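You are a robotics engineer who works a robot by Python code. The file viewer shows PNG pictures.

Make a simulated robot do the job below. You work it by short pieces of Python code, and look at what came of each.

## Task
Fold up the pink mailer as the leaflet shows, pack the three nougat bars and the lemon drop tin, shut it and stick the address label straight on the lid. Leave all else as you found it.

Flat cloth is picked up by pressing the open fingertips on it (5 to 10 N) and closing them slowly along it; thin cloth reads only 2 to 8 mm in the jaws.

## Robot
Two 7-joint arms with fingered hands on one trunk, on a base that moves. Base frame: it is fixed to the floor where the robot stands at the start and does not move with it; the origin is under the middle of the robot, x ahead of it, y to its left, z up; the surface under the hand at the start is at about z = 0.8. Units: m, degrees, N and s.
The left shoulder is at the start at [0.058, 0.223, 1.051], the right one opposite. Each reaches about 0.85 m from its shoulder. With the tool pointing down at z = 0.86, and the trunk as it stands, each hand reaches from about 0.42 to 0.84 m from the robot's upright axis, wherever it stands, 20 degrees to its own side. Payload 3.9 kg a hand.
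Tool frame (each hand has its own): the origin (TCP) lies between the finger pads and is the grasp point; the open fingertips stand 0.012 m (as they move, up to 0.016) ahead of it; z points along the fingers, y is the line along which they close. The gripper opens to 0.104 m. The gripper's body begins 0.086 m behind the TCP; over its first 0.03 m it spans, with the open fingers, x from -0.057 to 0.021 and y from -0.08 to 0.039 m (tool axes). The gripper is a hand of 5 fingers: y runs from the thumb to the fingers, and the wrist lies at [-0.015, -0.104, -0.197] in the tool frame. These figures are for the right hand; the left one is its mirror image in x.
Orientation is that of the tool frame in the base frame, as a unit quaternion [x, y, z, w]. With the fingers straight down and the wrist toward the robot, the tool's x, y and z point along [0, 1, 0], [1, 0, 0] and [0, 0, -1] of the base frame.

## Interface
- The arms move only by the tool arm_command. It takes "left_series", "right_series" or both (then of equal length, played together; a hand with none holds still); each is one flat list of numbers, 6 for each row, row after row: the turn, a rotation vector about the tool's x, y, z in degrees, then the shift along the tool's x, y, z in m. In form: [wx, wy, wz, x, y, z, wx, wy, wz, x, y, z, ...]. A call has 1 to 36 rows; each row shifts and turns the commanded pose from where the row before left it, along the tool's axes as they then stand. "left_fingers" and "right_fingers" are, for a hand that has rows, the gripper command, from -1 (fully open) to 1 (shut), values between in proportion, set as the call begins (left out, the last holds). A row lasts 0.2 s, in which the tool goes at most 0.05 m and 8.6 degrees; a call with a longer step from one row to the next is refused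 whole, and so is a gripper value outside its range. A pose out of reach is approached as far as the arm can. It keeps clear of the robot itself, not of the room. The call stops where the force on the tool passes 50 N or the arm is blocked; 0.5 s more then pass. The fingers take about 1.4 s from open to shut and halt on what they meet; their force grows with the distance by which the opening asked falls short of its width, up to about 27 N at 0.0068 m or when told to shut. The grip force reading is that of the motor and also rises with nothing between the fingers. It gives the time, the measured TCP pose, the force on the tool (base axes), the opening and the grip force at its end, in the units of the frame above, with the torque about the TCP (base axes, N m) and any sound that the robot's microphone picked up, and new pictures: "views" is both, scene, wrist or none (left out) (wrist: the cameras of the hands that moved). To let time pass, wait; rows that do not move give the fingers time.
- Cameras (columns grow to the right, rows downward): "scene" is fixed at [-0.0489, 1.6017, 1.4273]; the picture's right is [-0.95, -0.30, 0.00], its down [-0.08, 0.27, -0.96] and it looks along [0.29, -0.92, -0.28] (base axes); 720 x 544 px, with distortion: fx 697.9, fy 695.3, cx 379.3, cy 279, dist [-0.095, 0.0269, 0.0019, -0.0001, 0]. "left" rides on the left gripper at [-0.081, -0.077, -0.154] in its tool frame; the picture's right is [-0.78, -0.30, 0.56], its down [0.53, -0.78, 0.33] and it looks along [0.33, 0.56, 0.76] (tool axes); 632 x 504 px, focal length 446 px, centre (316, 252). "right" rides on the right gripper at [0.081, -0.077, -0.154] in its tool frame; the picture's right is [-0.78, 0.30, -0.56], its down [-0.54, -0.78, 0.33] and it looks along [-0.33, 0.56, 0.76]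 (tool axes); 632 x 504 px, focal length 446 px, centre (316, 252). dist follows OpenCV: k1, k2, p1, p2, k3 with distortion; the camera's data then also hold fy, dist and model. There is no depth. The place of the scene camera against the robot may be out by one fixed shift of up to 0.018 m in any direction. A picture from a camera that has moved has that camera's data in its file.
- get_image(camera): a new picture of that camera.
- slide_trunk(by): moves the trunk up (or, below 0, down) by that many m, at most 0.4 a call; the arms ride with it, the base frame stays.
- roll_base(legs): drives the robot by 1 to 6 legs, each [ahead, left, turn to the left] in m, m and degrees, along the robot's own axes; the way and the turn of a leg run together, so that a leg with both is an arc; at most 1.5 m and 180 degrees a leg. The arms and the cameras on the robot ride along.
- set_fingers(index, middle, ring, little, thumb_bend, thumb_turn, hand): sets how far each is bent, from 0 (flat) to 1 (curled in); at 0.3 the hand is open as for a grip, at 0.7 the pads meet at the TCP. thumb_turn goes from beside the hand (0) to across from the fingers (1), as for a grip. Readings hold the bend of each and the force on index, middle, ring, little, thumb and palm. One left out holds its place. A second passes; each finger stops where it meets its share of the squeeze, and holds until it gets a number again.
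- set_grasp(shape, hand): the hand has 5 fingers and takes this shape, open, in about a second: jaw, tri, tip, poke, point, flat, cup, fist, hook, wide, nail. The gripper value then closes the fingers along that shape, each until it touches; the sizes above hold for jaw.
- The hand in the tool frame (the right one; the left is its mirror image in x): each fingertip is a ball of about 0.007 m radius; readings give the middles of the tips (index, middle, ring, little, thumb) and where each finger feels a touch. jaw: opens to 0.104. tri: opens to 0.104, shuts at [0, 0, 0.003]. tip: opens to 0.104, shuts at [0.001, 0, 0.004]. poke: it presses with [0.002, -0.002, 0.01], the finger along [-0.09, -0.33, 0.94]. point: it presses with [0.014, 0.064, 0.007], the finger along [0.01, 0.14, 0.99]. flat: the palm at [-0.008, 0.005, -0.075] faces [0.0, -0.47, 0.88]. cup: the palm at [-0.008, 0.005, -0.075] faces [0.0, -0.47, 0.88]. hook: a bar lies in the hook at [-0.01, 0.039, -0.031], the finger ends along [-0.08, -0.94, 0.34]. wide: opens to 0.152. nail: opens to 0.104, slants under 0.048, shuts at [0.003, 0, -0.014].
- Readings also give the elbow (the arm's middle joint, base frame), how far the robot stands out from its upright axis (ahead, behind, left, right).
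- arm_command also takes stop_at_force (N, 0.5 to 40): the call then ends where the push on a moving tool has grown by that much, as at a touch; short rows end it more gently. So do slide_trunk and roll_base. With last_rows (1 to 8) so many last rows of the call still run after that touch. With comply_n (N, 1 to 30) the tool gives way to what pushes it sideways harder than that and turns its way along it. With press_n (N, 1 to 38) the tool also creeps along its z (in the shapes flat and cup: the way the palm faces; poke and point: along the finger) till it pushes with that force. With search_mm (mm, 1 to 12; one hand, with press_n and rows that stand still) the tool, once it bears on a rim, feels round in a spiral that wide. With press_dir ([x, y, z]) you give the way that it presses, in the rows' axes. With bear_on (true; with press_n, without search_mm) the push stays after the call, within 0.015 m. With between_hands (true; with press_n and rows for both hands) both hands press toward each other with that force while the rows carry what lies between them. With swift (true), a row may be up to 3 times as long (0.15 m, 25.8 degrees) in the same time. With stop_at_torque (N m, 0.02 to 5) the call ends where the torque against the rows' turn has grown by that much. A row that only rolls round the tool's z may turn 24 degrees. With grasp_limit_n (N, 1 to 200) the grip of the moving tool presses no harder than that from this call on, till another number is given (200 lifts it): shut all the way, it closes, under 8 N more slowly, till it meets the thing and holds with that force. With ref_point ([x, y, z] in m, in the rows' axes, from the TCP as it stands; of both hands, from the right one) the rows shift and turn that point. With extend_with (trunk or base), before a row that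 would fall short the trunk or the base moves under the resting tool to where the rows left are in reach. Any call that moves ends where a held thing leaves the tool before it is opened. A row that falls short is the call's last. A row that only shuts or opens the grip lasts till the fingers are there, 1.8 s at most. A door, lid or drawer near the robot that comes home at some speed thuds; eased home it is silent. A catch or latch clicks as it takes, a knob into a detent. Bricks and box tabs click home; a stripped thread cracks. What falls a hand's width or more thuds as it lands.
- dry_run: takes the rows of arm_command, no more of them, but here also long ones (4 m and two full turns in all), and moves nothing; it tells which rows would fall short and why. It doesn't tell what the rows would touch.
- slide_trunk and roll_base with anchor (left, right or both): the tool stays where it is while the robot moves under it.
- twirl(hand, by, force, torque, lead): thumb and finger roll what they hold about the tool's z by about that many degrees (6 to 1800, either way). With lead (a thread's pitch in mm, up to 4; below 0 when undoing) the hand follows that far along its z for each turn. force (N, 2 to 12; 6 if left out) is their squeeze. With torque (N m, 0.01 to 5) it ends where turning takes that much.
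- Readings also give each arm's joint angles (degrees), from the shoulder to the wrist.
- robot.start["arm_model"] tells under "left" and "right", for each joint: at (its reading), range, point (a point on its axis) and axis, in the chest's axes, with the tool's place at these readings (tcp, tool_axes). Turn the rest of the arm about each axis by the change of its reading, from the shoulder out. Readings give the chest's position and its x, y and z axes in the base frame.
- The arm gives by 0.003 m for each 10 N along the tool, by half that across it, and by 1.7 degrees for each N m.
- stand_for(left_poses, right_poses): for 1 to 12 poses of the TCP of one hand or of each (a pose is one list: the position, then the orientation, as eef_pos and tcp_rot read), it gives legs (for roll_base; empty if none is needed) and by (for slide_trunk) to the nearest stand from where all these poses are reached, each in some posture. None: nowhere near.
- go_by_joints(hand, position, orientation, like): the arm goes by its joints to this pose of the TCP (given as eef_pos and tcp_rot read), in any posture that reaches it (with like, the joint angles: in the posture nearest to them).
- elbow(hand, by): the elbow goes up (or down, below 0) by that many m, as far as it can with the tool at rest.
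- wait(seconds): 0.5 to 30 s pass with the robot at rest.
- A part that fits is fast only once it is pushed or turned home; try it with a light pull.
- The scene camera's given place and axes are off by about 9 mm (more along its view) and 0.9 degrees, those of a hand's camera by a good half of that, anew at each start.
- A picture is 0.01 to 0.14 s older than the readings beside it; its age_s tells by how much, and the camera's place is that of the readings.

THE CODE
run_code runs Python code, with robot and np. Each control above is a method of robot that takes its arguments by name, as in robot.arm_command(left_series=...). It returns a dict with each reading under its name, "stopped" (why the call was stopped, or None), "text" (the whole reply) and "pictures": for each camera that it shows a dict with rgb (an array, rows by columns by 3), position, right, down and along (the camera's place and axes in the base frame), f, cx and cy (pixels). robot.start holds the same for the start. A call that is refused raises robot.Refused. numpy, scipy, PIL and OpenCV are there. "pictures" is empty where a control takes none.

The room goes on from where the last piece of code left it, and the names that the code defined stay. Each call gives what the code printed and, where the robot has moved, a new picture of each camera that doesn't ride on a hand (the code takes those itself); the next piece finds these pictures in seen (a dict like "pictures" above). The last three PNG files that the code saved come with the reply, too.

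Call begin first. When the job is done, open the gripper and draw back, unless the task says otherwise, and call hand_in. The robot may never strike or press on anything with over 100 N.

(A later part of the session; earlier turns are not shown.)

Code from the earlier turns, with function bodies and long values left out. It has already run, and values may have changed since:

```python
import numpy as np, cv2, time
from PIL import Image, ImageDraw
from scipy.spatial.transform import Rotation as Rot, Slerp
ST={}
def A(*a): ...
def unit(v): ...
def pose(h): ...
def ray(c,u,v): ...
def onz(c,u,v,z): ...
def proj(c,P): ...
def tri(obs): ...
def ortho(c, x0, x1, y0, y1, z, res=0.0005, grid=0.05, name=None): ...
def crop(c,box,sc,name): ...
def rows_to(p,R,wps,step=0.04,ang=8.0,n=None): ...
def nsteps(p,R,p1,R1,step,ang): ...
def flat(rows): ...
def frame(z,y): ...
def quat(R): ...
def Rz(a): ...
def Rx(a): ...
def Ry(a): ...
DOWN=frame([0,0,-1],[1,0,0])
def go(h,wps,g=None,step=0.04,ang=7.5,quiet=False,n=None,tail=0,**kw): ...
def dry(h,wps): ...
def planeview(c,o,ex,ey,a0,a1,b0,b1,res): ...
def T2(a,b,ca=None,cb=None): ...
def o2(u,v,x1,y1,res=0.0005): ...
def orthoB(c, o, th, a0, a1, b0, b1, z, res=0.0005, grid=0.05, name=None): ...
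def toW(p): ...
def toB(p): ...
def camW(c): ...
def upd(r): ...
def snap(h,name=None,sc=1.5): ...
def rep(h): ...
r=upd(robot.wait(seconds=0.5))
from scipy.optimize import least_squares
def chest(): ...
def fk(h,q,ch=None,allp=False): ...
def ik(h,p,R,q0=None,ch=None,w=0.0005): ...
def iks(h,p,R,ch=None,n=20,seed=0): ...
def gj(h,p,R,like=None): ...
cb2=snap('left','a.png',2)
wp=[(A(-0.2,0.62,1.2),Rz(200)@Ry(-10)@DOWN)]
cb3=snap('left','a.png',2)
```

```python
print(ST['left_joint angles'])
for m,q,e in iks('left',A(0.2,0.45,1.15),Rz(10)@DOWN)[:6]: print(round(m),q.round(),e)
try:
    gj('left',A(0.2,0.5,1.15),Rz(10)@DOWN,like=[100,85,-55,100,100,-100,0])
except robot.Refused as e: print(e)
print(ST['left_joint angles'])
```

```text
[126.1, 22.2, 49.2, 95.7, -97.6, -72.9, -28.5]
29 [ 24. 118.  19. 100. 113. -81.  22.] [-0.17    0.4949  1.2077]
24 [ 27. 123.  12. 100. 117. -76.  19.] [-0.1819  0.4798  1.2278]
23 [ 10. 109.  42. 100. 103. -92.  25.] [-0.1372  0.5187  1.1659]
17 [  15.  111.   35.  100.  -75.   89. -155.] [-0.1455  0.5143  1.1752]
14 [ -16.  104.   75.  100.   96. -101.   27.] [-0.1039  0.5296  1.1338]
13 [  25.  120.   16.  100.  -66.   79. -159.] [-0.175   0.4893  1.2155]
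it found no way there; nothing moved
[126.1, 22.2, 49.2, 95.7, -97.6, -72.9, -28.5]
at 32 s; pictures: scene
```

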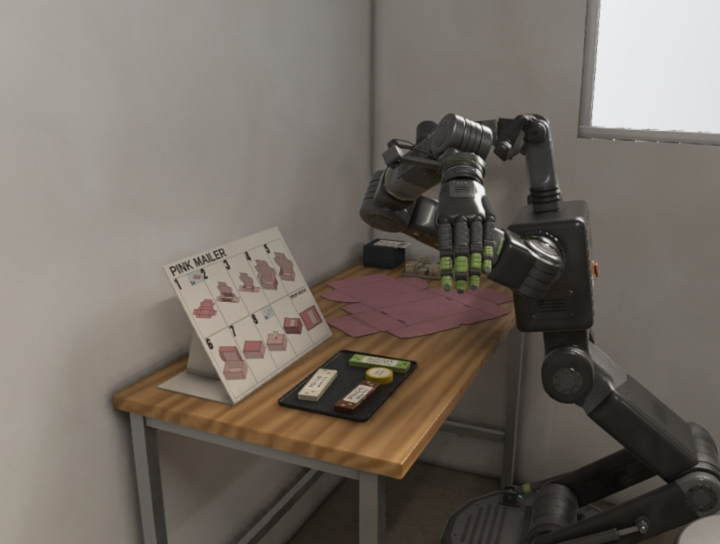

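```python
qa=np.array(ST['left_joint angles']); qb=A(75,75,-45,100,85,-70,15)
for t in np.linspace(0,1,9):
    q=qa+(qb-qa)*t; P,R,pts=fk('left',q,allp=True); print(round(t,2),q.round(),P,R[:,2].round(2),pts[3],pts[5])
```

```text
0.0 [126.  22.  49.  96. -98. -73. -28.] [-0.1017  0.701   1.1493] [-0.06  0.16 -0.99] [0.1268 0.379  1.1914] [-0.0689  0.5674  1.3257]
0.12 [120.  29.  37.  96. -75. -73. -23.] [-0.0988  0.7364  1.2389] [-0.01  0.54 -0.84] [0.1215 0.4092 1.1585] [-0.0706  0.5444  1.35  ]
0.25 [113.  35.  26.  97. -52. -72. -18.] [-0.0593  0.7389  1.3412] [ 0.05  0.82 -0.58] [0.11   0.4364 1.1266] [-0.0502  0.5174  1.3706]
0.38 [107.  42.  14.  97. -29. -72. -12.] [0.0287 0.7081 1.4197] [ 0.19  0.93 -0.31] [0.0928 0.4605 1.0968] [-0.0099  0.4915  1.3802]
0.5 [101.  49.   2.  98.  -6. -71.  -7.] [0.1533 0.6544 1.4381] [ 0.42  0.89 -0.18] [0.0703 0.4816 1.0704] [0.0445 0.4705 1.3721]
0.62 [ 94.  55. -10.  98.  17. -71.  -1.] [0.2799 0.592  1.3777] [ 0.63  0.73 -0.28] [0.0431 0.4996 1.0485] [0.1046 0.4577 1.3423]
0.75 [ 88.  62. -21.  99.  39. -71.   4.] [0.3663 0.5318 1.2488] [ 0.66  0.49 -0.57] [0.0122 0.5144 1.0321] [0.1604 0.4547 1.2895]
0.88 [ 81.  68. -33.  99.  62. -70.  10.] [0.3844 0.4779 1.0889] [ 0.45  0.19 -0.87] [-0.0215  0.5261  1.0219] [0.2016 0.4618 1.2166]
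1.0 [ 75.  75. -45. 100.  85. -70.  15.] [0.3351 0.4293 0.9448] [ 0.06 -0.14 -0.99] [-0.0567  0.5345  1.0188] [0.2195 0.4778 1.1299]
at 32 s; pictures: none, as the robot has not moved
```

```python
for t in (0.25,0.5,0.7,0.85):
    q=qa+(qb-qa)*t; P,R=fk('left',q)
    gj('left',P,R,like=q)
go('left',[(A(0.27,0.3,1.12),Rz(-20)@Ry(-15)@DOWN)])
go('right',[(A(0.3,-0.3,1.1),Rz(10)@Ry(-10)@DOWN)])
r=upd(robot.slide_trunk(by=0.15)); print(r['text'])
```

```text
left p [-0.0577  0.7385  1.3412] z [ 0.05  0.81 -0.58] y [-0.32  0.56  0.76] F [ 0.12 -0.19 -0.6 ] gap 0.1036 ff [0.0, 0.1, 0.1, 0.0, 0.1, 0.0] elb [0.13 0.3  1.25] stop: None
Traceback (most recent call last):
  File "code23", line 4, in <module>
    gj('left',P,R,like=q)
    ~~^^^^^^^^^^^^^^^^^^^
  File "code15", line 35, in gj
    r=upd(robot.go_by_joints(hand=h,position=[float(x) for x in toB(p)],orientation=quat(RW@R),**kw)); rep(h); return r
          ~~~~~~~~~~~~~~~~~~^^^^^^^^^^^^^^^^^^^^^^^^^^^^^^^^^^^^^^^^^^^^^^^^^^^^^^^^^^^^^^^^^^^^^^^^
Refused: it found no way there; nothing moved
at 33 s; pictures: scene
```

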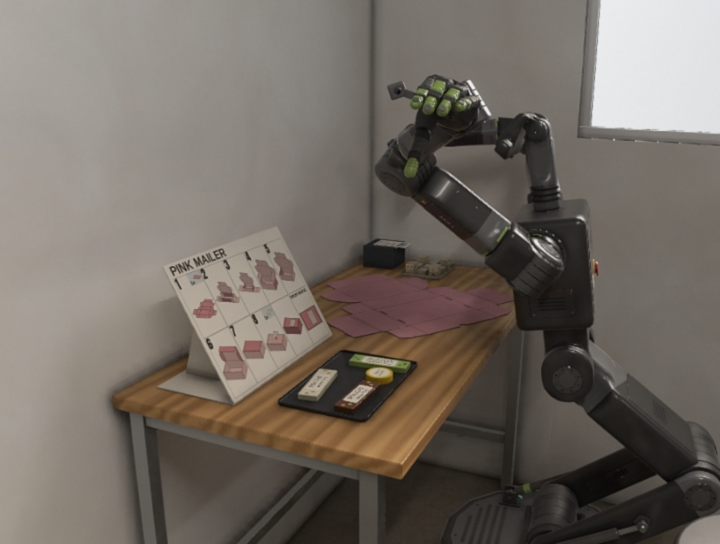

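```python
print(ST['left_joint angles'])
upd(robot.elbow(hand='left',by=-0.13)); rep('left'); print(ST['left_joint angles'])
wp=[fk('left',qa+(qb-qa)*t) for t in (0.375,0.5,0.625,0.75,0.85)]
print(dry('left',wp))
```

```text
[136.0, 8.4, 52.0, 97.1, -70.4, -39.0, -39.5]
left p [-0.0593  0.7398  1.3402] z [ 0.05  0.82 -0.58] y [-0.31  0.56  0.77] F [0.17 0.32 0.  ] gap 0.1036 ff [0.0, 0.0, 0.0, 0.1, 0.0, 0.0] elb [0.11 0.44 1.12] stop: None
[111.4, 37.6, 25.0, 97.1, -50.2, -73.8, -16.3]
every row is in reach
left fingertips at the last pose, as now bent (base frame): [[0.637, 0.427, 1.155], [0.639, 0.443, 1.159], [0.639, 0.459, 1.167], [0.626, 0.47, 1.185], [0.539, 0.451, 1.097]]
at 35 s; pictures: scene
```

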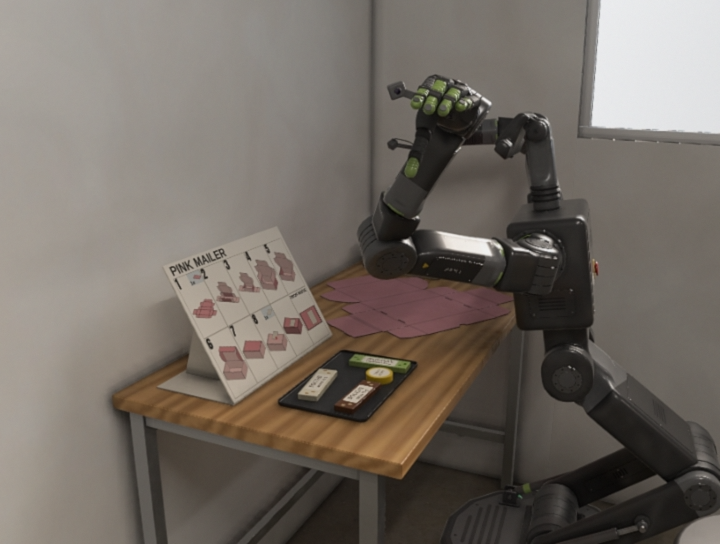

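```python
go('left',wp[:4]); print(ST['left_joint angles'])
go('left',[(A(0.27,0.35,1.14),Rz(-15)@Ry(-15)@DOWN)]); print(ST['left_joint angles'])
go('right',[(A(0.3,-0.3,1.1),Rz(10)@Ry(-10)@DOWN)]); print(ST['right_joint angles'])
r=upd(robot.slide_trunk(by=0.15)); print(r['text'])
```

```text
left p [0.3617 0.5292 1.2563] z [ 0.67  0.49 -0.56] y [ 0.67 -0.05  0.74] F [ 0.49  0.15 -0.7 ] gap 0.1036 ff [0.0, 0.1, 0.0, 0.1, 0.0, 0.0] elb [0.17 0.36 1.01] stop: None
[88.0, 20.3, 20.4, 99.4, 8.8, -90.7, -37.3]
left p [0.2705 0.3537 1.1401] z [ 0.25 -0.07 -0.97] y [ 0.93 -0.25  0.26] F [ 0.24 -0.38 -0.3 ] gap 0.1036 ff [0.0, 0.0, 0.0, 0.1, 0.0, 0.0] elb [0.07 0.48 1.02] stop: None
[84.7, 48.7, -5.8, 108.3, 74.9, -114.6, 15.3]
right p [ 0.3003 -0.3007  1.1007] z [ 0.18  0.03 -0.98] y [0.97 0.17 0.18] F [ 0.36  0.34 -0.1 ] gap 0.1035 ff [0.1, 0.1, 0.0, 0.1, 0.0, 0.0] elb [-0.05 -0.53  1.18] stop: None
[23.7, 112.1, 20.9, 121.7, 101.2, -66.8, 36.9]
time: 46.0
left_eef_pos: [0.4596, 0.3189, 1.2891]
left_tcp_rot: [0.819, 0.56, 0.071, 0.105]
left_ft_force: [0.4, -0.6, 0.4]
left_moment: [-0.01, -0.03, -0.02]
left_finger_gap: 0.1036
left_gripper_force: 0.1
left_shape: jaw
left_bend: [0.3, 0.3, 0.3, 0.3, 0.3, 0.97]
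left_finger forces: [0.0, 0.0, 0.0, 0.0, 0.0, 0.0]
left_fingertips: [[-0.0059, 0.0586, 0.0027], [0.0109, 0.0583, 0.0047], [0.0288, 0.0603, -0.0006], [0.0428, 0.0566, -0.0191], [-0.0005, -0.0588, 0.0015]]
left_joint angles: [78.6, 50.9, -16.0, 101.9, 74.2, -105.1, 12.3]
left_elbow: [0.2252, 0.4728, 1.182]
right_eef_pos: [0.4157, -0.3328, 1.2517]
right_tcp_rot: [0.681, 0.726, 0.065, 0.06]
right_ft_force: [0.8, 0.3, -0.2]
right_moment: [0.03, -0.02, -0.03]
right_finger_gap: 0.1035
right_gripper_force: 0.0
right_shape: jaw
right_bend: [0.3, 0.3, 0.3, 0.3, 0.3, 0.97]
right_finger forces: [0.1, 0.0, 0.0, 0.0, 0.0, 0.0]
right_fingertips: [[0.0062, 0.0582, 0.0031], [-0.0115, 0.0584, 0.0039], [-0.0288, 0.0591, 0.0005], [-0.043, 0.0578, -0.019], [0.0, -0.0586, 0.0024]]
right_joint angles: [5.5, 118.9, 21.4, 116.2, 102.2, -57.4, 35.7]
right_elbow: [0.0207, -0.5047, 1.3767]
trunk travel left (down, up): [-0.325, 0.066]
robot x, y, heading: [0.0031, -0.0011, -0.1]
stands out: [0.533, 0.354, 0.551, 0.586]
chest position: [-0.0246, 0.0002, 1.2077]
chest axes: [[0.9998, 0.0, -0.019], [0.0, 1.0, 0.0002], [0.019, -0.0002, 0.9998]]
at 46 s; pictures: scene
```

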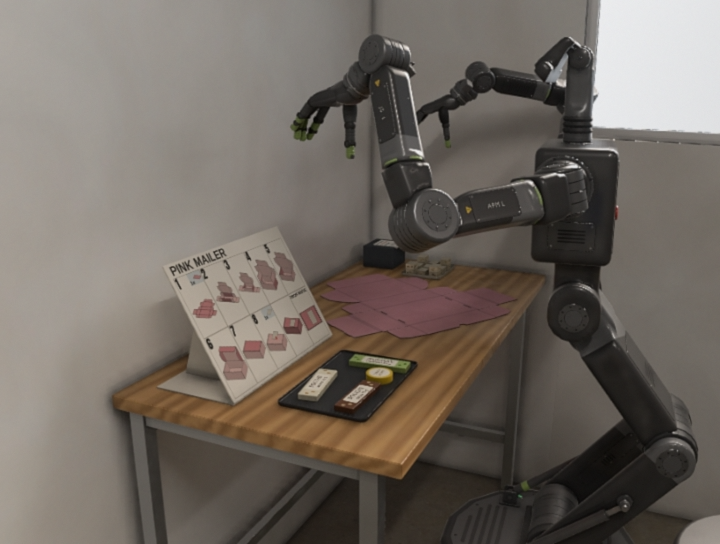

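```python
print(ST['robot x, y, heading'])
r=upd(robot.roll_base(legs=[[0,0,-6.2],[-0.2,-0.035,0]],stop_at_force=15)); print(r['stopped'],ST['robot x, y, heading'],ST['stands out'])
rep('left');rep('right')
```

```text
[-0.1467 -0.0173  6.1893]
None [-0.351  -0.0535  0.2893] [0.533, 0.354, 0.551, 0.586]
left p [0.1057 0.2702 1.2911] z [ 0.24 -0.09 -0.97] y [ 0.9  -0.35  0.25] F [0.29 0.13 0.  ] gap 0.1036 ff [0.1, 0.0, 0.1, 0.0, 0.1, 0.0] elb [-0.13  0.42  1.18] stop: None
right p [ 0.0677 -0.381   1.2516] z [ 0.18  0.01 -0.98] y [0.98 0.07 0.18] F [-0.2  -0.02  0.9 ] gap 0.1035 ff [0.0, 0.0, 0.0, 0.0, 0.0, 0.1] elb [-0.33 -0.56  1.37] stop: None
at 52 s; pictures: scene
```

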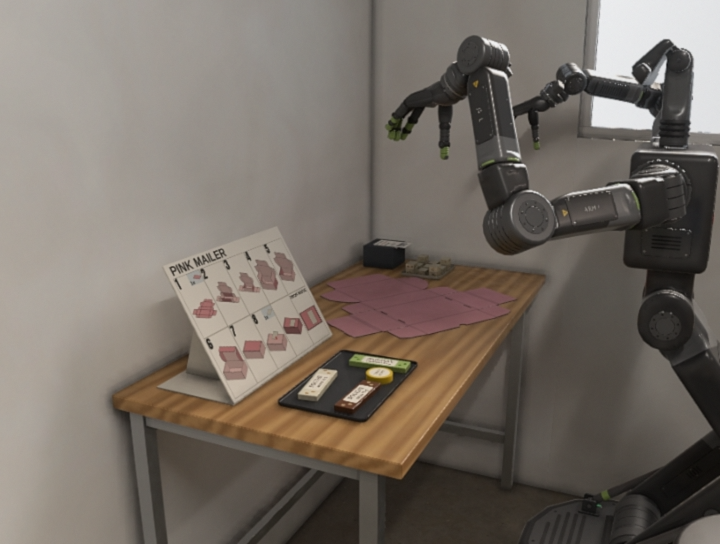

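```python
SH={}
ims=[]
def sc(): return camW(robot.get_image(camera='scene')['pictures']['scene'])
def g(h,val,n=7,**kw):
    r=upd(robot.arm_command(**{h+'_series':[0.0]*6*n,h+'_fingers':float(val)},**kw)); return r
def shape(h,s): return upd(robot.set_grasp(shape=s,hand=h))
def fingers(h,**kw): return upd(robot.set_fingers(hand=h,**kw))
def show(tag):
    t=np.array(ST['left_fingertips']); SH[tag]=t; print(tag,ST['left_bend'],ST['left_finger_gap'],t.round(3).tolist())
    I=Image.fromarray(sc()['rgb']).crop((360,30,520,190)).resize((400,400),Image.LANCZOS); ImageDraw.Draw(I).text((5,5),tag,fill=(255,0,0)); ims.append(I)
for s in ['nail','point','poke','flat','hook','wide']:
    shape('left',s); show(s)
    if s=='nail':
        for v in (-0.2,0.1,0.5,1): g('left',v); show('nail%.1f'%v)
    if s=='flat': g('left',1); show('flatshut')
shape('left','jaw'); g('left',1); show('jawshut'); g('left',-1)
M=Image.new('RGB',(1600,1200))
for i,I in enumerate(ims): M.paste(I,((i%4)*400,(i//4)*400))
M.save('a.png')
```

```text
nail [0.31, 0.92, 0.91, 0.92, 0.3, 0.97] 0.0974 [[0.0, 0.058, 0.002], [0.009, -0.003, -0.045], [0.025, -0.007, -0.049], [0.038, -0.009, -0.056], [-0.0, -0.059, 0.002]]
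nail-0.2 [0.49, 0.93, 0.95, 0.96, 0.39, 1.0] 0.0623 [[0.0, 0.038, -0.003], [0.008, -0.004, -0.046], [0.026, -0.006, -0.055], [0.037, -0.009, -0.062], [0.0, -0.039, -0.005]]
nail0.1 [0.6, 0.93, 0.95, 0.96, 0.39, 1.0] 0.0483 [[-0.002, 0.031, -0.014], [0.008, -0.004, -0.046], [0.026, -0.006, -0.055], [0.035, -0.008, -0.062], [-0.001, -0.031, -0.014]]
nail0.5 [0.71, 0.93, 0.95, 0.96, 0.5, 1.0] 0.0251 [[-0.002, 0.02, -0.014], [0.008, -0.004, -0.046], [0.026, -0.006, -0.055], [0.035, -0.008, -0.062], [-0.002, -0.021, -0.015]]
nail1.0 [0.77, 1.0, 1.0, 1.0, 0.51, 1.0] 0.0001 [[-0.005, 0.003, -0.014], [0.009, -0.003, -0.058], [0.025, -0.006, -0.064], [0.037, -0.006, -0.07], [-0.002, -0.006, -0.015]]
point [0.27, 0.97, 0.97, 0.96, 1.0, 0.58] 0.0001 [[-0.013, 0.064, -0.001], [0.009, -0.008, -0.052], [0.025, -0.01, -0.059], [0.038, -0.011, -0.063], [-0.018, 0.034, -0.028]]
poke [0.68, 0.89, 0.93, 0.92, 1.0, 0.95] 0.0001 [[-0.001, 0.006, 0.006], [0.009, -0.003, -0.041], [0.024, -0.008, -0.052], [0.039, -0.007, -0.056], [-0.01, 0.002, -0.04]]
flat [0.0, 0.04, 0.05, 0.17, 0.75, 0.16] 0.0001 [[-0.011, 0.094, -0.023], [0.01, 0.102, -0.014], [0.033, 0.092, -0.018], [0.053, 0.066, -0.027], [-0.043, 0.055, -0.046]]
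flatshut [0.01, 0.01, 0.0, 0.02, 0.32, 0.0] 0.0001 [[-0.01, 0.094, -0.021], [0.011, 0.106, -0.021], [0.032, 0.097, -0.024], [0.054, 0.074, -0.033], [-0.043, 0.056, -0.048]]
hook [0.55, 0.5, 0.54, 0.64, 0.74, 0.15] 0.0401 [[-0.008, 0.036, -0.014], [0.011, 0.038, -0.009], [0.028, 0.035, -0.014], [0.047, 0.023, -0.029], [-0.048, 0.05, -0.042]]
wide [0.15, 0.19, 0.17, 0.04, 0.01, 0.79] 0.1278 [[-0.007, 0.081, -0.014], [0.011, 0.079, -0.012], [0.027, 0.078, -0.014], [0.046, 0.074, -0.034], [-0.008, -0.078, -0.01]]
jawshut [0.7, 0.72, 0.71, 0.71, 0.75, 1.0] 0.0 [[-0.007, 0.004, 0.004], [0.011, 0.001, 0.004], [0.027, 0.004, 0.0], [0.043, 0.006, -0.012], [0.001, 0.0, -0.0]]
at 84 s; pictures: scene, a.png
```

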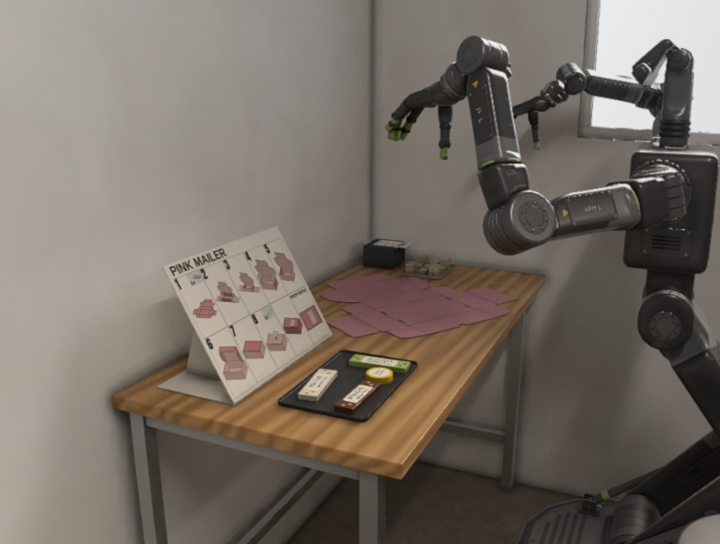

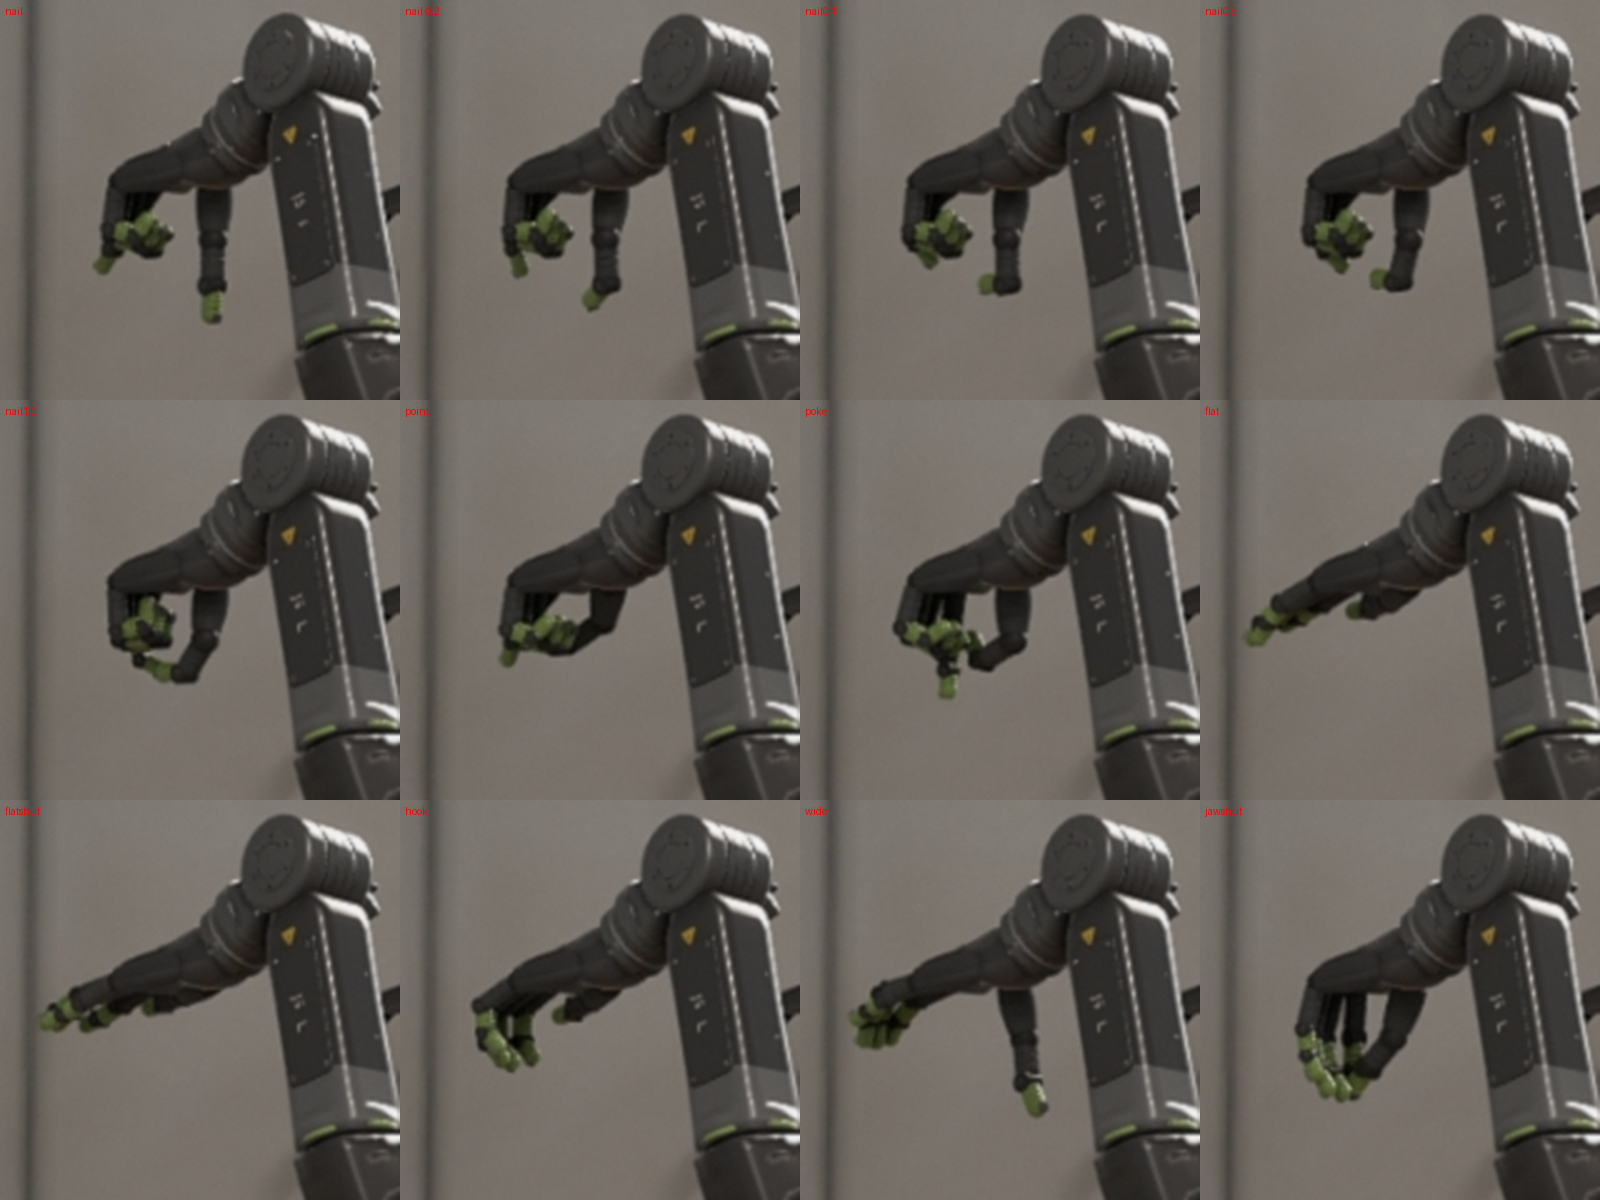

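```python
def go2(wl,wr,gl=None,gr=None,step=0.04,ang=7.5,n=None,tail=0,quiet=False,**kw):
    if isinstance(wl,tuple): wl=[wl]
    if isinstance(wr,tuple): wr=[wr]
    pl,Rl=pose('left'); pr,Rr=pose('right')
    if n is None:
        n=[]; a,b,c_,d=pl,Rl,pr,Rr
        for (p1,R1),(p2,R2) in zip(wl,wr):
            n.append(max(nsteps(a,b,p1,R1,step,ang),nsteps(c_,d,p2,R2,step,ang)))
            a=np.array(p1); c_=np.array(p2); b=b if R1 is None else R1; d=d if R2 is None else R2
    L=rows_to(pl,Rl,wl,n=n)+[[0]*6]*tail; Rr_=rows_to(pr,Rr,wr,n=n)+[[0]*6]*tail
    for i in range(0,len(L),36):
        a=dict(left_series=flat(L[i:i+36]),right_series=flat(Rr_[i:i+36]))
        if gl is not None: a['left_fingers']=float(gl)
        if gr is not None: a['right_fingers']=float(gr)
        r=upd(robot.arm_command(**a,**kw))
        if r['stopped']: break
    if not quiet: rep('left'); rep('right')
    return r
def HD(yaw=0,pitch=0,roll=0):
    # pitch>0: fingers point forward; roll>0: fingers point left
    return Rz(yaw)@Ry(-pitch)@Rx(roll)@DOWN
shape('left','poke'); shape('right','poke')
go2((A(0.18,0.08,1.1),HD(-30,-5)),(A(0.14,-0.32,1.1),HD(20,-5)))
cl=snap('left');cr=snap('right')
ortho(cl,-0.1,0.7,-0.5,0.3,0.802,res=0.0008,name='a.png');ortho(cr,-0.1,0.7,-0.5,0.3,0.802,res=0.0008,name='b.png')
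print(ST['left_joint angles'],ST['right_joint angles'])
```

```text
left p [0.1815 0.079  1.097 ] z [-0.07  0.04 -1.  ] y [ 0.86 -0.5  -0.09] F [ 0.61 -0.03 -0.8 ] gap 0.0001 ff [0.0, 0.0, 0.0, 0.1, 0.0, 0.1] elb [-0.05  0.32  1.13] stop: None
right p [ 0.1366 -0.3206  1.1014] z [-0.08 -0.03 -1.  ] y [ 0.94  0.34 -0.09] F [ 0.09  0.11 -0.3 ] gap 0.0 ff [0.0, 0.0, 0.1, 0.0, 0.0, 0.0] elb [-0.19 -0.51  1.38] stop: None
[72.0, 28.4, -42.8, 93.7, 60.2, -97.0, 17.0] [-33.0, 131.8, 31.2, 104.8, 110.5, -42.1, 19.3]
at 92 s; pictures: scene, a.png, b.png
```

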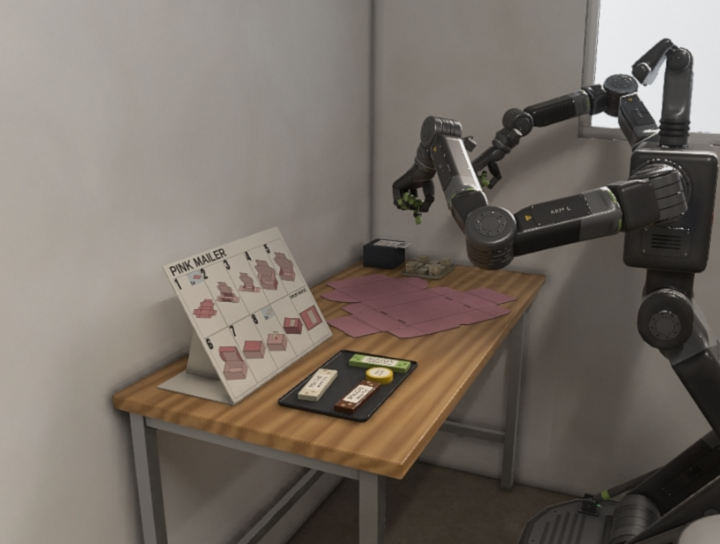

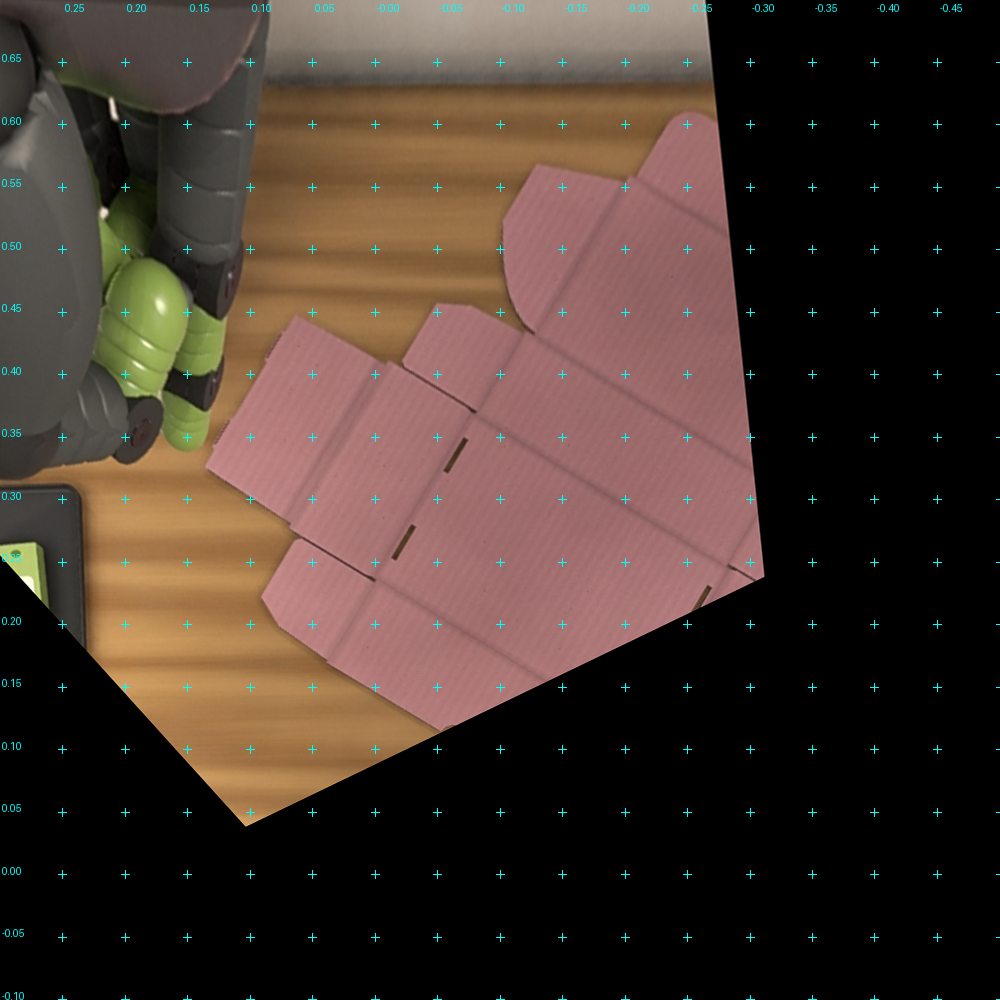

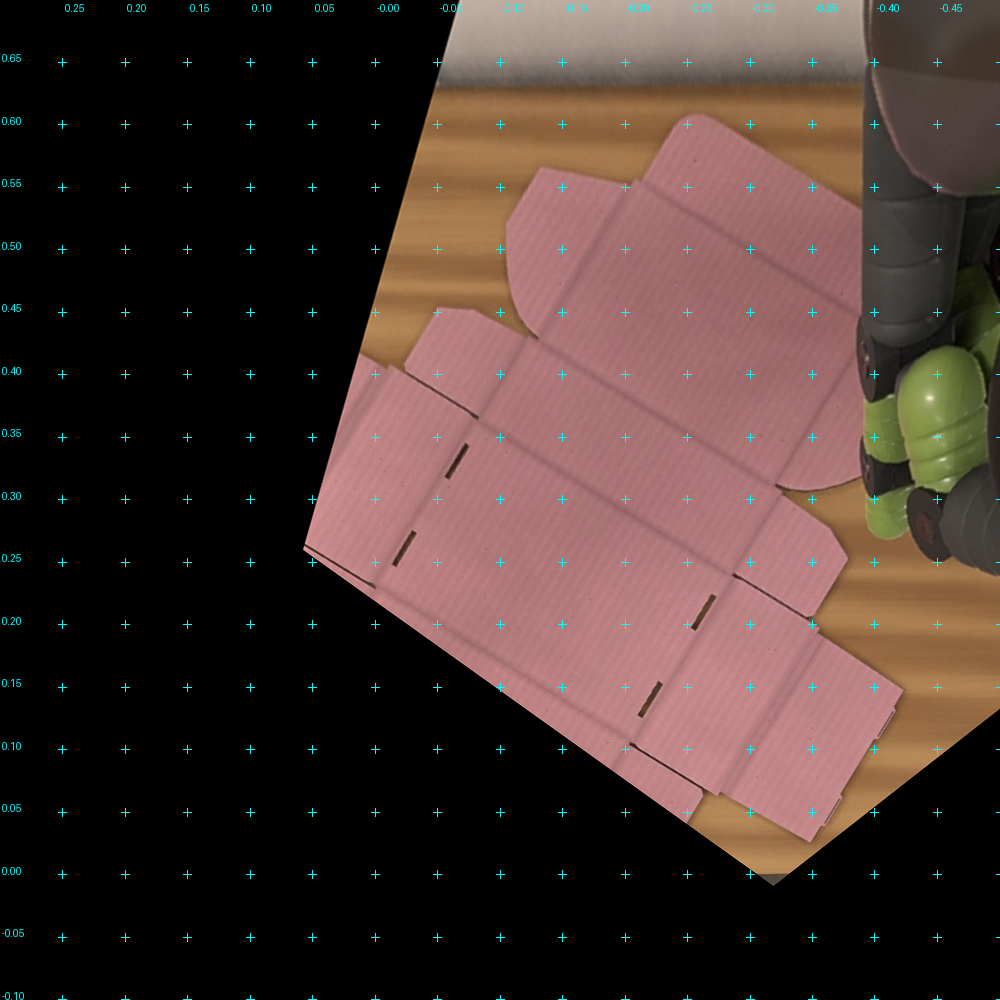

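```python
upd(robot.elbow(hand='left',by=0.15)); rep('left'); print(ST['left_joint angles'])
VIEWS=[]
def view(h):
    c=snap(h); p,R=pose(h); VIEWS.append((h,c,p,R)); return c
view('left');view('right')
CAMR={}
for h,c,p,R in VIEWS:
    CAMR[h]=(R.T@(c['position']-p),R.T@np.stack([c['right'],c['down'],c['along']],1)); print(CAMR[h])
def lookpose(h,R,target,uv,dist):
    cp,cR=CAMR[h]; d=R@cR@unit([(uv[0]-316)/445.8,(uv[1]-252)/445.8,1]); return np.array(target)-d*dist-R@cp
C0=A(0.236,-0.143,0.8)
go('right',(A(0.1,-0.42,1.15),HD(20,0)),quiet=True)
for R,uv,d in [(HD(-30,0),(470,200),0.5),(HD(-70,0),(470,250),0.45),(HD(-5,0),(470,250),0.45),(HD(-40,25),(480,330),0.45),(HD(-60,0,-20),(450,200),0.42)]:
    p=lookpose('left',R,C0,uv,d); t=dry('left',(p,R)); print(p,t.split('\n')[0])
    if t.startswith('every'): go('left',(p,R),tail=1); view('left')
go('left',(A(0.12,0.2,1.12),HD(-20,0)),quiet=True)
```

```text
left p [0.1817 0.0809 1.0984] z [-0.07  0.04 -1.  ] y [ 0.86 -0.5  -0.09] F [ 0.96  0.41 -0.5 ] gap 0.0001 ff [0.1, 0.0, 0.0, 0.0, 0.0, 0.0] elb [-0.08  0.37  1.28] stop: None
[105.3, 39.8, -93.7, 93.5, 87.7, -65.6, 25.8]
(array([-0.0816, -0.0762, -0.1555]), array([[-0.775 ,  0.5354,  0.3358],
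       [-0.2962, -0.777 ,  0.5554],
       [ 0.5583,  0.3309,  0.7609]]))
(array([ 0.0801, -0.0766, -0.1531]), array([[-0.777 , -0.5337, -0.3338],
       [ 0.2951, -0.7772,  0.5557],
       [-0.5561,  0.3332,  0.7614]]))
[0.1203 0.0149 1.0744] every row is in reach
left p [0.1204 0.0158 1.0739] z [-0.01 -0.   -1.  ] y [ 0.87 -0.5  -0.  ] F [-0.37  0.66  0.1 ] gap 0.0001 ff [0.1, 0.1, 0.0, 0.0, 0.1, 0.0] elb [-0.08  0.36  1.28] stop: None
[ 0.246  -0.0138  1.0495] every row is in reach
left p [ 0.2464 -0.0146  1.0523] z [ 0.01  0.   -1.  ] y [ 0.34 -0.94  0.  ] F [-0.68 -0.18 -0.4 ] gap 0.0001 ff [0.0, 0.0, 0.0, 0.0, 0.0, 0.0] elb [-0.02  0.27  1.22] stop: None
[ 0.1231 -0.0793  1.0495] every row is in reach
left p [ 0.1236 -0.081   1.0494] z [-0. -0. -1.] y [ 1.   -0.08 -0.  ] F [0.3  0.03 0.1 ] gap 0.0001 ff [0.1, 0.1, 0.1, 0.1, 0.0, 0.1] elb [-0.03  0.24  1.3 ] stop: None
[ 0.125  -0.0219  1.0234] every row is in reach
left p [ 0.1254 -0.0217  1.0251] z [ 0.33 -0.27 -0.91] y [ 0.69 -0.59  0.42] F [-0.04  0.4  -0.3 ] gap 0.0001 ff [0.0, 0.0, 0.1, 0.0, 0.1, 0.0] elb [-0.09  0.38  1.24] stop: None
[0.2753 0.0488 0.9659] every row is in reach
left p [0.2721 0.0482 0.9621] z [-0.3  -0.17 -0.94] y [ 0.5  -0.87  0.  ] F [ 0.42  0.75 -0.2 ] gap 0.0001 ff [0.0, 0.1, 0.0, 0.0, 0.0, 0.0] elb [-0.01  0.18  1.18] stop: None
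at 108 s; pictures: scene
```

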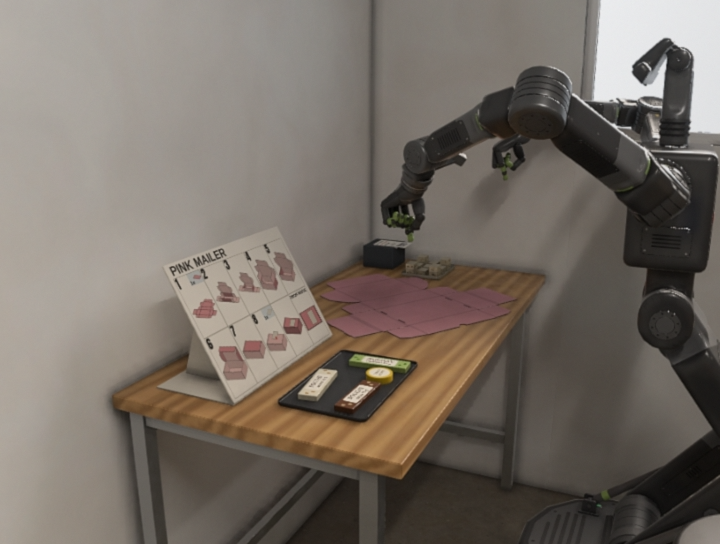

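```python
for R,uv,d in [(HD(20,0),(160,200),0.5),(HD(60,0),(160,250),0.45),(HD(-10,0),(160,250),0.45),(HD(30,25),(150,330),0.45),(HD(45,0,20),(180,200),0.42)]:
    p=lookpose('right',R,C0,uv,d); t=dry('right',(p,R)); print(p,t.split('\n')[0])
    if t.startswith('every'): go('right',(p,R),tail=1); view('right')
th0=-31.4
slots=[C0+Rz(th0)@A(a,b,0.002) for a in(-0.04,0.04) for b in(-0.118,0.118)]
OBS=[]
M=Image.new('RGB',(632*4,504*3))
for i,(h,c,p,R) in enumerate(VIEWS):
    I=Image.fromarray(c['rgb']); d=ImageDraw.Draw(I); gr=c['rgb'].astype(float)
    for j,s in enumerate(slots):
        u,v=proj(c,s)
        if not(25<u<607 and 25<v<479): continue
        u0,v0=int(u)-24,int(v)-24; w=gr[v0:v0+49,u0:u0+49]; b=w[...,2]; med=np.median(b)
        m=(b<med*0.75).astype(np.uint8); n,lab,st,cen=cv2.connectedComponentsWithStats(m)
        if n<2: continue
        k=1+np.argmin(np.linalg.norm(cen[1:]-24,axis=1))
        if not 25<st[k,4]<350: continue
        mm=cv2.dilate((lab==k).astype(np.uint8),np.ones((3,3))); wt=np.clip(med-b,0,None)*mm
        yy,xx=np.mgrid[:49,:49]; uu=u0+(wt*xx).sum()/wt.sum(); vv=v0+(wt*yy).sum()/wt.sum()
        OBS.append((i,j,uu,vv)); d.ellipse([uu-5,vv-5,uu+5,vv+5],outline=(0,255,0))
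    M.paste(I,((i%4)*632,(i//4)*504))
M.resize((1896,1134)).save('a.png'); print(len(OBS))
```

```text
[ 0.096  -0.2794  1.0771] every row is in reach
right p [ 0.0982 -0.2772  1.0789] z [ 0. -0. -1.] y [0.94 0.34 0.  ] F [ 0.3   0.03 -0.5 ] gap 0.0 ff [0.0, 0.1, 0.0, 0.0, 0.0, 0.1] elb [-0.2  -0.51  1.4 ] stop: None
[ 0.225  -0.2718  1.0523] every row is in reach
right p [ 0.2239 -0.2758  1.0499] z [-0.  0. -1.] y [0.5  0.86 0.  ] F [-1.27  0.56  0.5 ] gap 0.0 ff [0.0, 0.0, 0.1, 0.0, 0.0, 0.0] elb [-0.1  -0.48  1.3 ] stop: None
[ 0.1112 -0.1767  1.0523] every row is in reach
right p [ 0.1114 -0.1751  1.0545] z [ 0. -0. -1.] y [ 0.98 -0.18  0.  ] F [-0.1  -0.92  0.1 ] gap 0.0 ff [0.0, 0.0, 0.1, 0.0, 0.1, 0.1] elb [-0.09 -0.44  1.36] stop: None
[ 0.1059 -0.2444  1.0264] every row is in reach
right p [ 0.106  -0.244   1.0257] z [ 0.37  0.21 -0.91] y [0.79 0.45 0.42] F [ 0.05 -0.5   0.9 ] gap 0.0 ff [0.1, 0.1, 0.0, 0.0, 0.0, 0.1] elb [-0.21 -0.57  1.28] stop: None
[ 0.2263 -0.3391  0.9682] right hand would fall short: row 1 (row 1: joint 1, 2 at its end (1 is at the shoulder); short by 0.01 m and 2.0 degrees; another posture of the arm reaches the last pose; with extend_with the robot looks for a place from which the rows are in reach)
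38
at 116 s; pictures: scene, a.png
```

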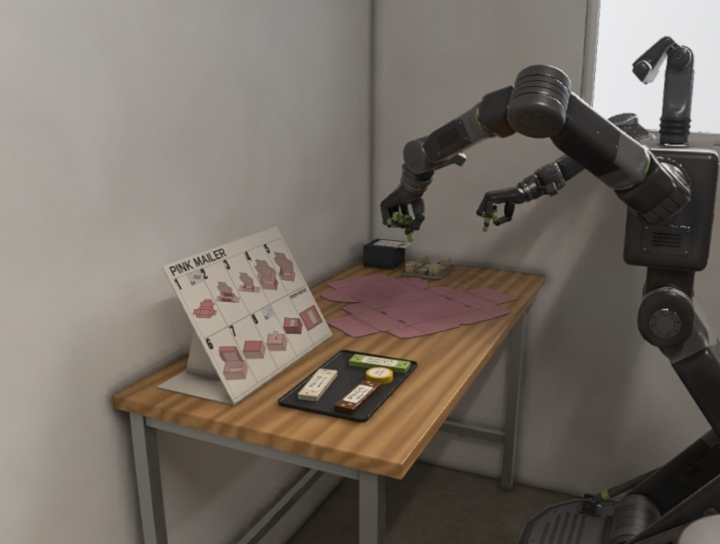

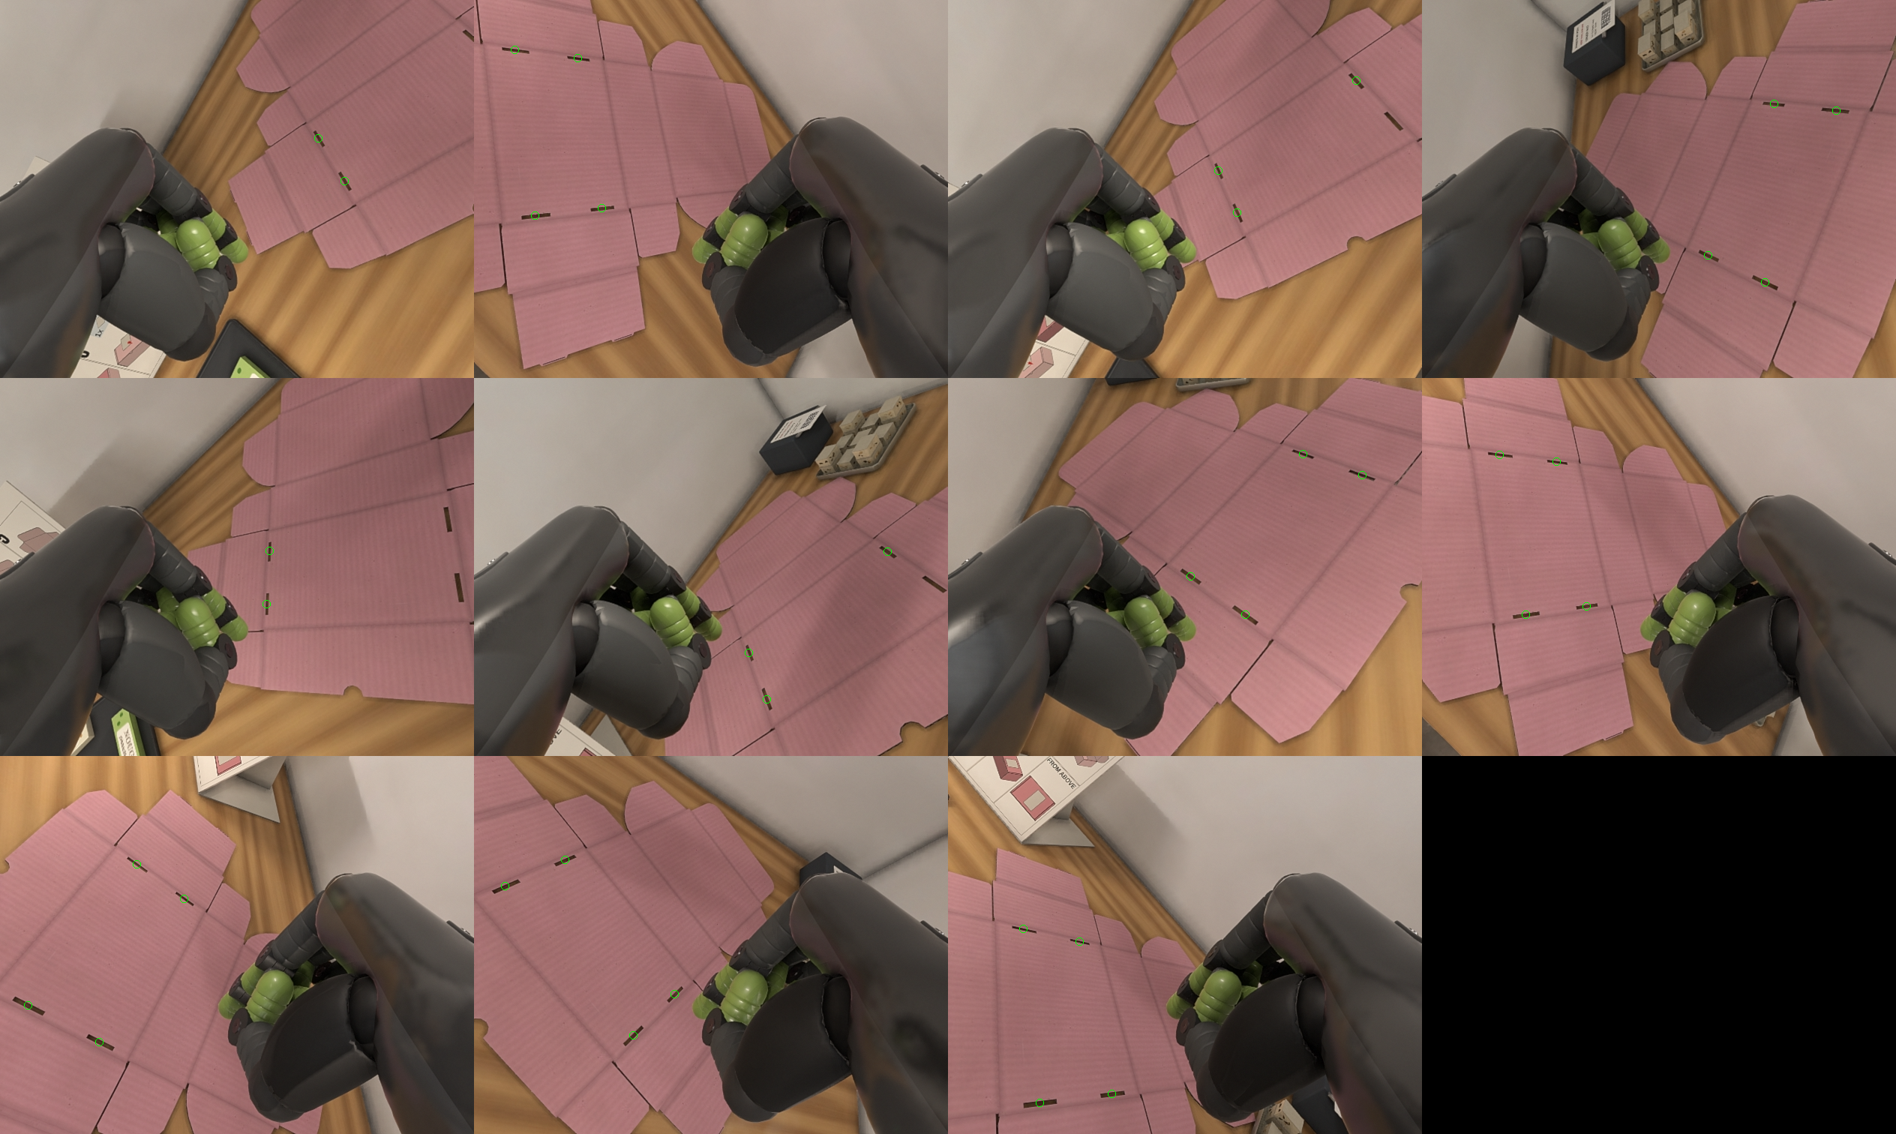

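```python
def corr(c,x):
    c=dict(c); M=np.stack([c['right'],c['down'],c['along']],1)
    c['position']=c['position']+M@x[:3]; M=M@Rot.from_rotvec(x[3:6]).as_matrix()
    c['right'],c['down'],c['along']=M.T; return c
def calib(zs=None):
    def f(x):
        cs=[corr(c,x[:6] if h=='left' else x[6:12]) for h,c,p,R in VIEWS]
        P=np.c_[x[12:20].reshape(4,2),np.full(4,x[20])]
        e=[proj(cs[i],P[j])-A(u,v) for i,j,u,v in OBS]
        pr=[x[:3]/0.004,x[3:6]/0.008,x[6:9]/0.004,x[9:12]/0.008]
        if zs is not None: pr.append([(x[20]-zs)/0.0005])
        return np.r_[np.ravel(e)/0.7,np.concatenate(pr)]
    x0=np.r_[np.zeros(12),np.array(slots)[:,:2].ravel(),0.801]
    s=least_squares(f,x0,x_scale=0.003); n=2*len(OBS)
    print('rms before',np.sqrt(np.mean(f(x0)[:n]**2))*.7,'after',np.sqrt(np.mean(s.fun[:n]**2))*.7); print(s.x)
    return s.x
X=calib()
def tip(h,i=0):
    p,R=pose(h); return p+R@np.array(ST[h+'_fingertips'][i])
def Bx(a,b,z,o=None,th=None):
    o=BO if o is None else o; th=BTH if th is None else th
    return A(o[0],o[1],0)+Rz(th)@A(a,b,0)+A(0,0,z)
P=X[12:20].reshape(4,2); BO=P.mean(0); d=(P[1]+P[3]-P[0]-P[2])/2; BTH=np.degrees(np.arctan2(d[1],d[0]))-90; print(BO,BTH,np.linalg.norm(d))
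def at(h,P,R,i=0): return (np.array(P)-R@np.array(ST[h+'_fingertips'][i]),R)
wl=at('left',Bx(0,0.16,0.83),HD(-45,10)); wr=at('right',Bx(0,-0.16,0.83),HD(-5,10))
print(dry('left',wl));print(dry('right',wr))
```

```text
rms before 4.007833488520799 after 0.727623816741627
[ 0.0023  0.001  -0.0035  0.0051  0.0126  0.0047 -0.0007  0.0028  0.004  -0.0007 -0.0061  0.0013  0.1383 -0.2221  0.2587 -0.0262  0.2079 -0.2646  0.3283
 -0.069   0.7998]
[ 0.2333 -0.1455] -31.591060423329957 0.22976332460516702
every row is in reach
left fingertips at the last pose, as now bent (base frame): [[0.464, -0.047, 0.83], [0.464, -0.029, 0.879], [0.474, -0.016, 0.886], [0.482, -0.007, 0.893], [0.453, -0.04, 0.873]]
right hand would fall short: row 1 (row 1: joint 1, 2 at its end (1 is at the shoulder); short by 0.043 m and 8.0 degrees; another posture of the arm reaches the last pose; with extend_with the robot looks for a place from which the rows are in reach)
right fingertips at the last pose, as now bent (base frame): [[0.268, -0.297, 0.83], [0.254, -0.305, 0.879], [0.246, -0.32, 0.886], [0.241, -0.331, 0.893], [0.258, -0.291, 0.873]]
at 116 s; pictures: scene
```

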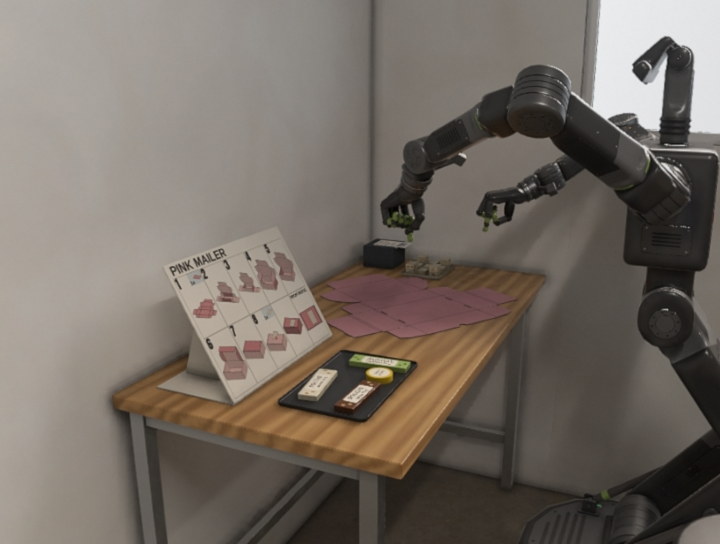

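```python
print(ST['right_joint angles'],ST['left_joint angles'])
p,R=pose('right')
for m,q,e in iks('right',p,R,n=30)[:14]: print(round(m),q.round(),e)
print(ST['chest position'])
```

```text
[-54.8, 113.5, 38.5, 129.4, 14.8, -25.3, 85.5] [135.3, 39.4, -146.8, 95.3, -45.2, 31.3, 172.8]
15 [ 18.  16.   7. 129.  43. -86. -12.] [-0.2236 -0.365   0.9191]
15 [ 21.   1.  16. 129.  36. -97. -25.] [-0.2041 -0.2818  0.9131]
15 [ 17.  30.  -0. 129.  47. -76.  -1.] [-0.2361 -0.4353  0.9462]
15 [ 19.   9.  11. 129.  40. -91. -17.] [-0.2155 -0.3282  0.9132]
15 [ 22.  54. -18. 129.  49. -56.  18.] [-0.244  -0.5343  1.0369]
15 [ 26.  60. -25. 129.  48. -51.  24.] [-0.2429 -0.5515  1.066 ]
15 [ 26.  60. -25. 129.  48. -51.  24.] [-0.2428 -0.5522  1.0673]
15 [ 45.  70. -50. 129.  44. -41.  37.] [-0.2366 -0.576   1.1335]
15 [ 47.  71. -53. 129.  44. -40.  39.] [-0.2358 -0.5772  1.1392]
15 [ 58.  73. -65. 129.  42. -37.  44.] [-0.2328 -0.5807  1.1603]
15 [ 52.  72. -58. 129.  43. -38.  41.] [-0.2345 -0.579   1.1486]
15 [  30.   63.  -31.  129. -132.   47. -152.] [-0.2414 -0.5613  1.087 ]
15 [  42.   69.  -46.  129. -135.   42. -144.] [-0.2374 -0.5743  1.1264]
15 [  54.   72.  -60.  129. -137.   38. -138.] [-0.234  -0.5796  1.1524]
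[-0.3743 -0.0524  1.2139]
at 116 s; pictures: none, as the robot has not moved
```

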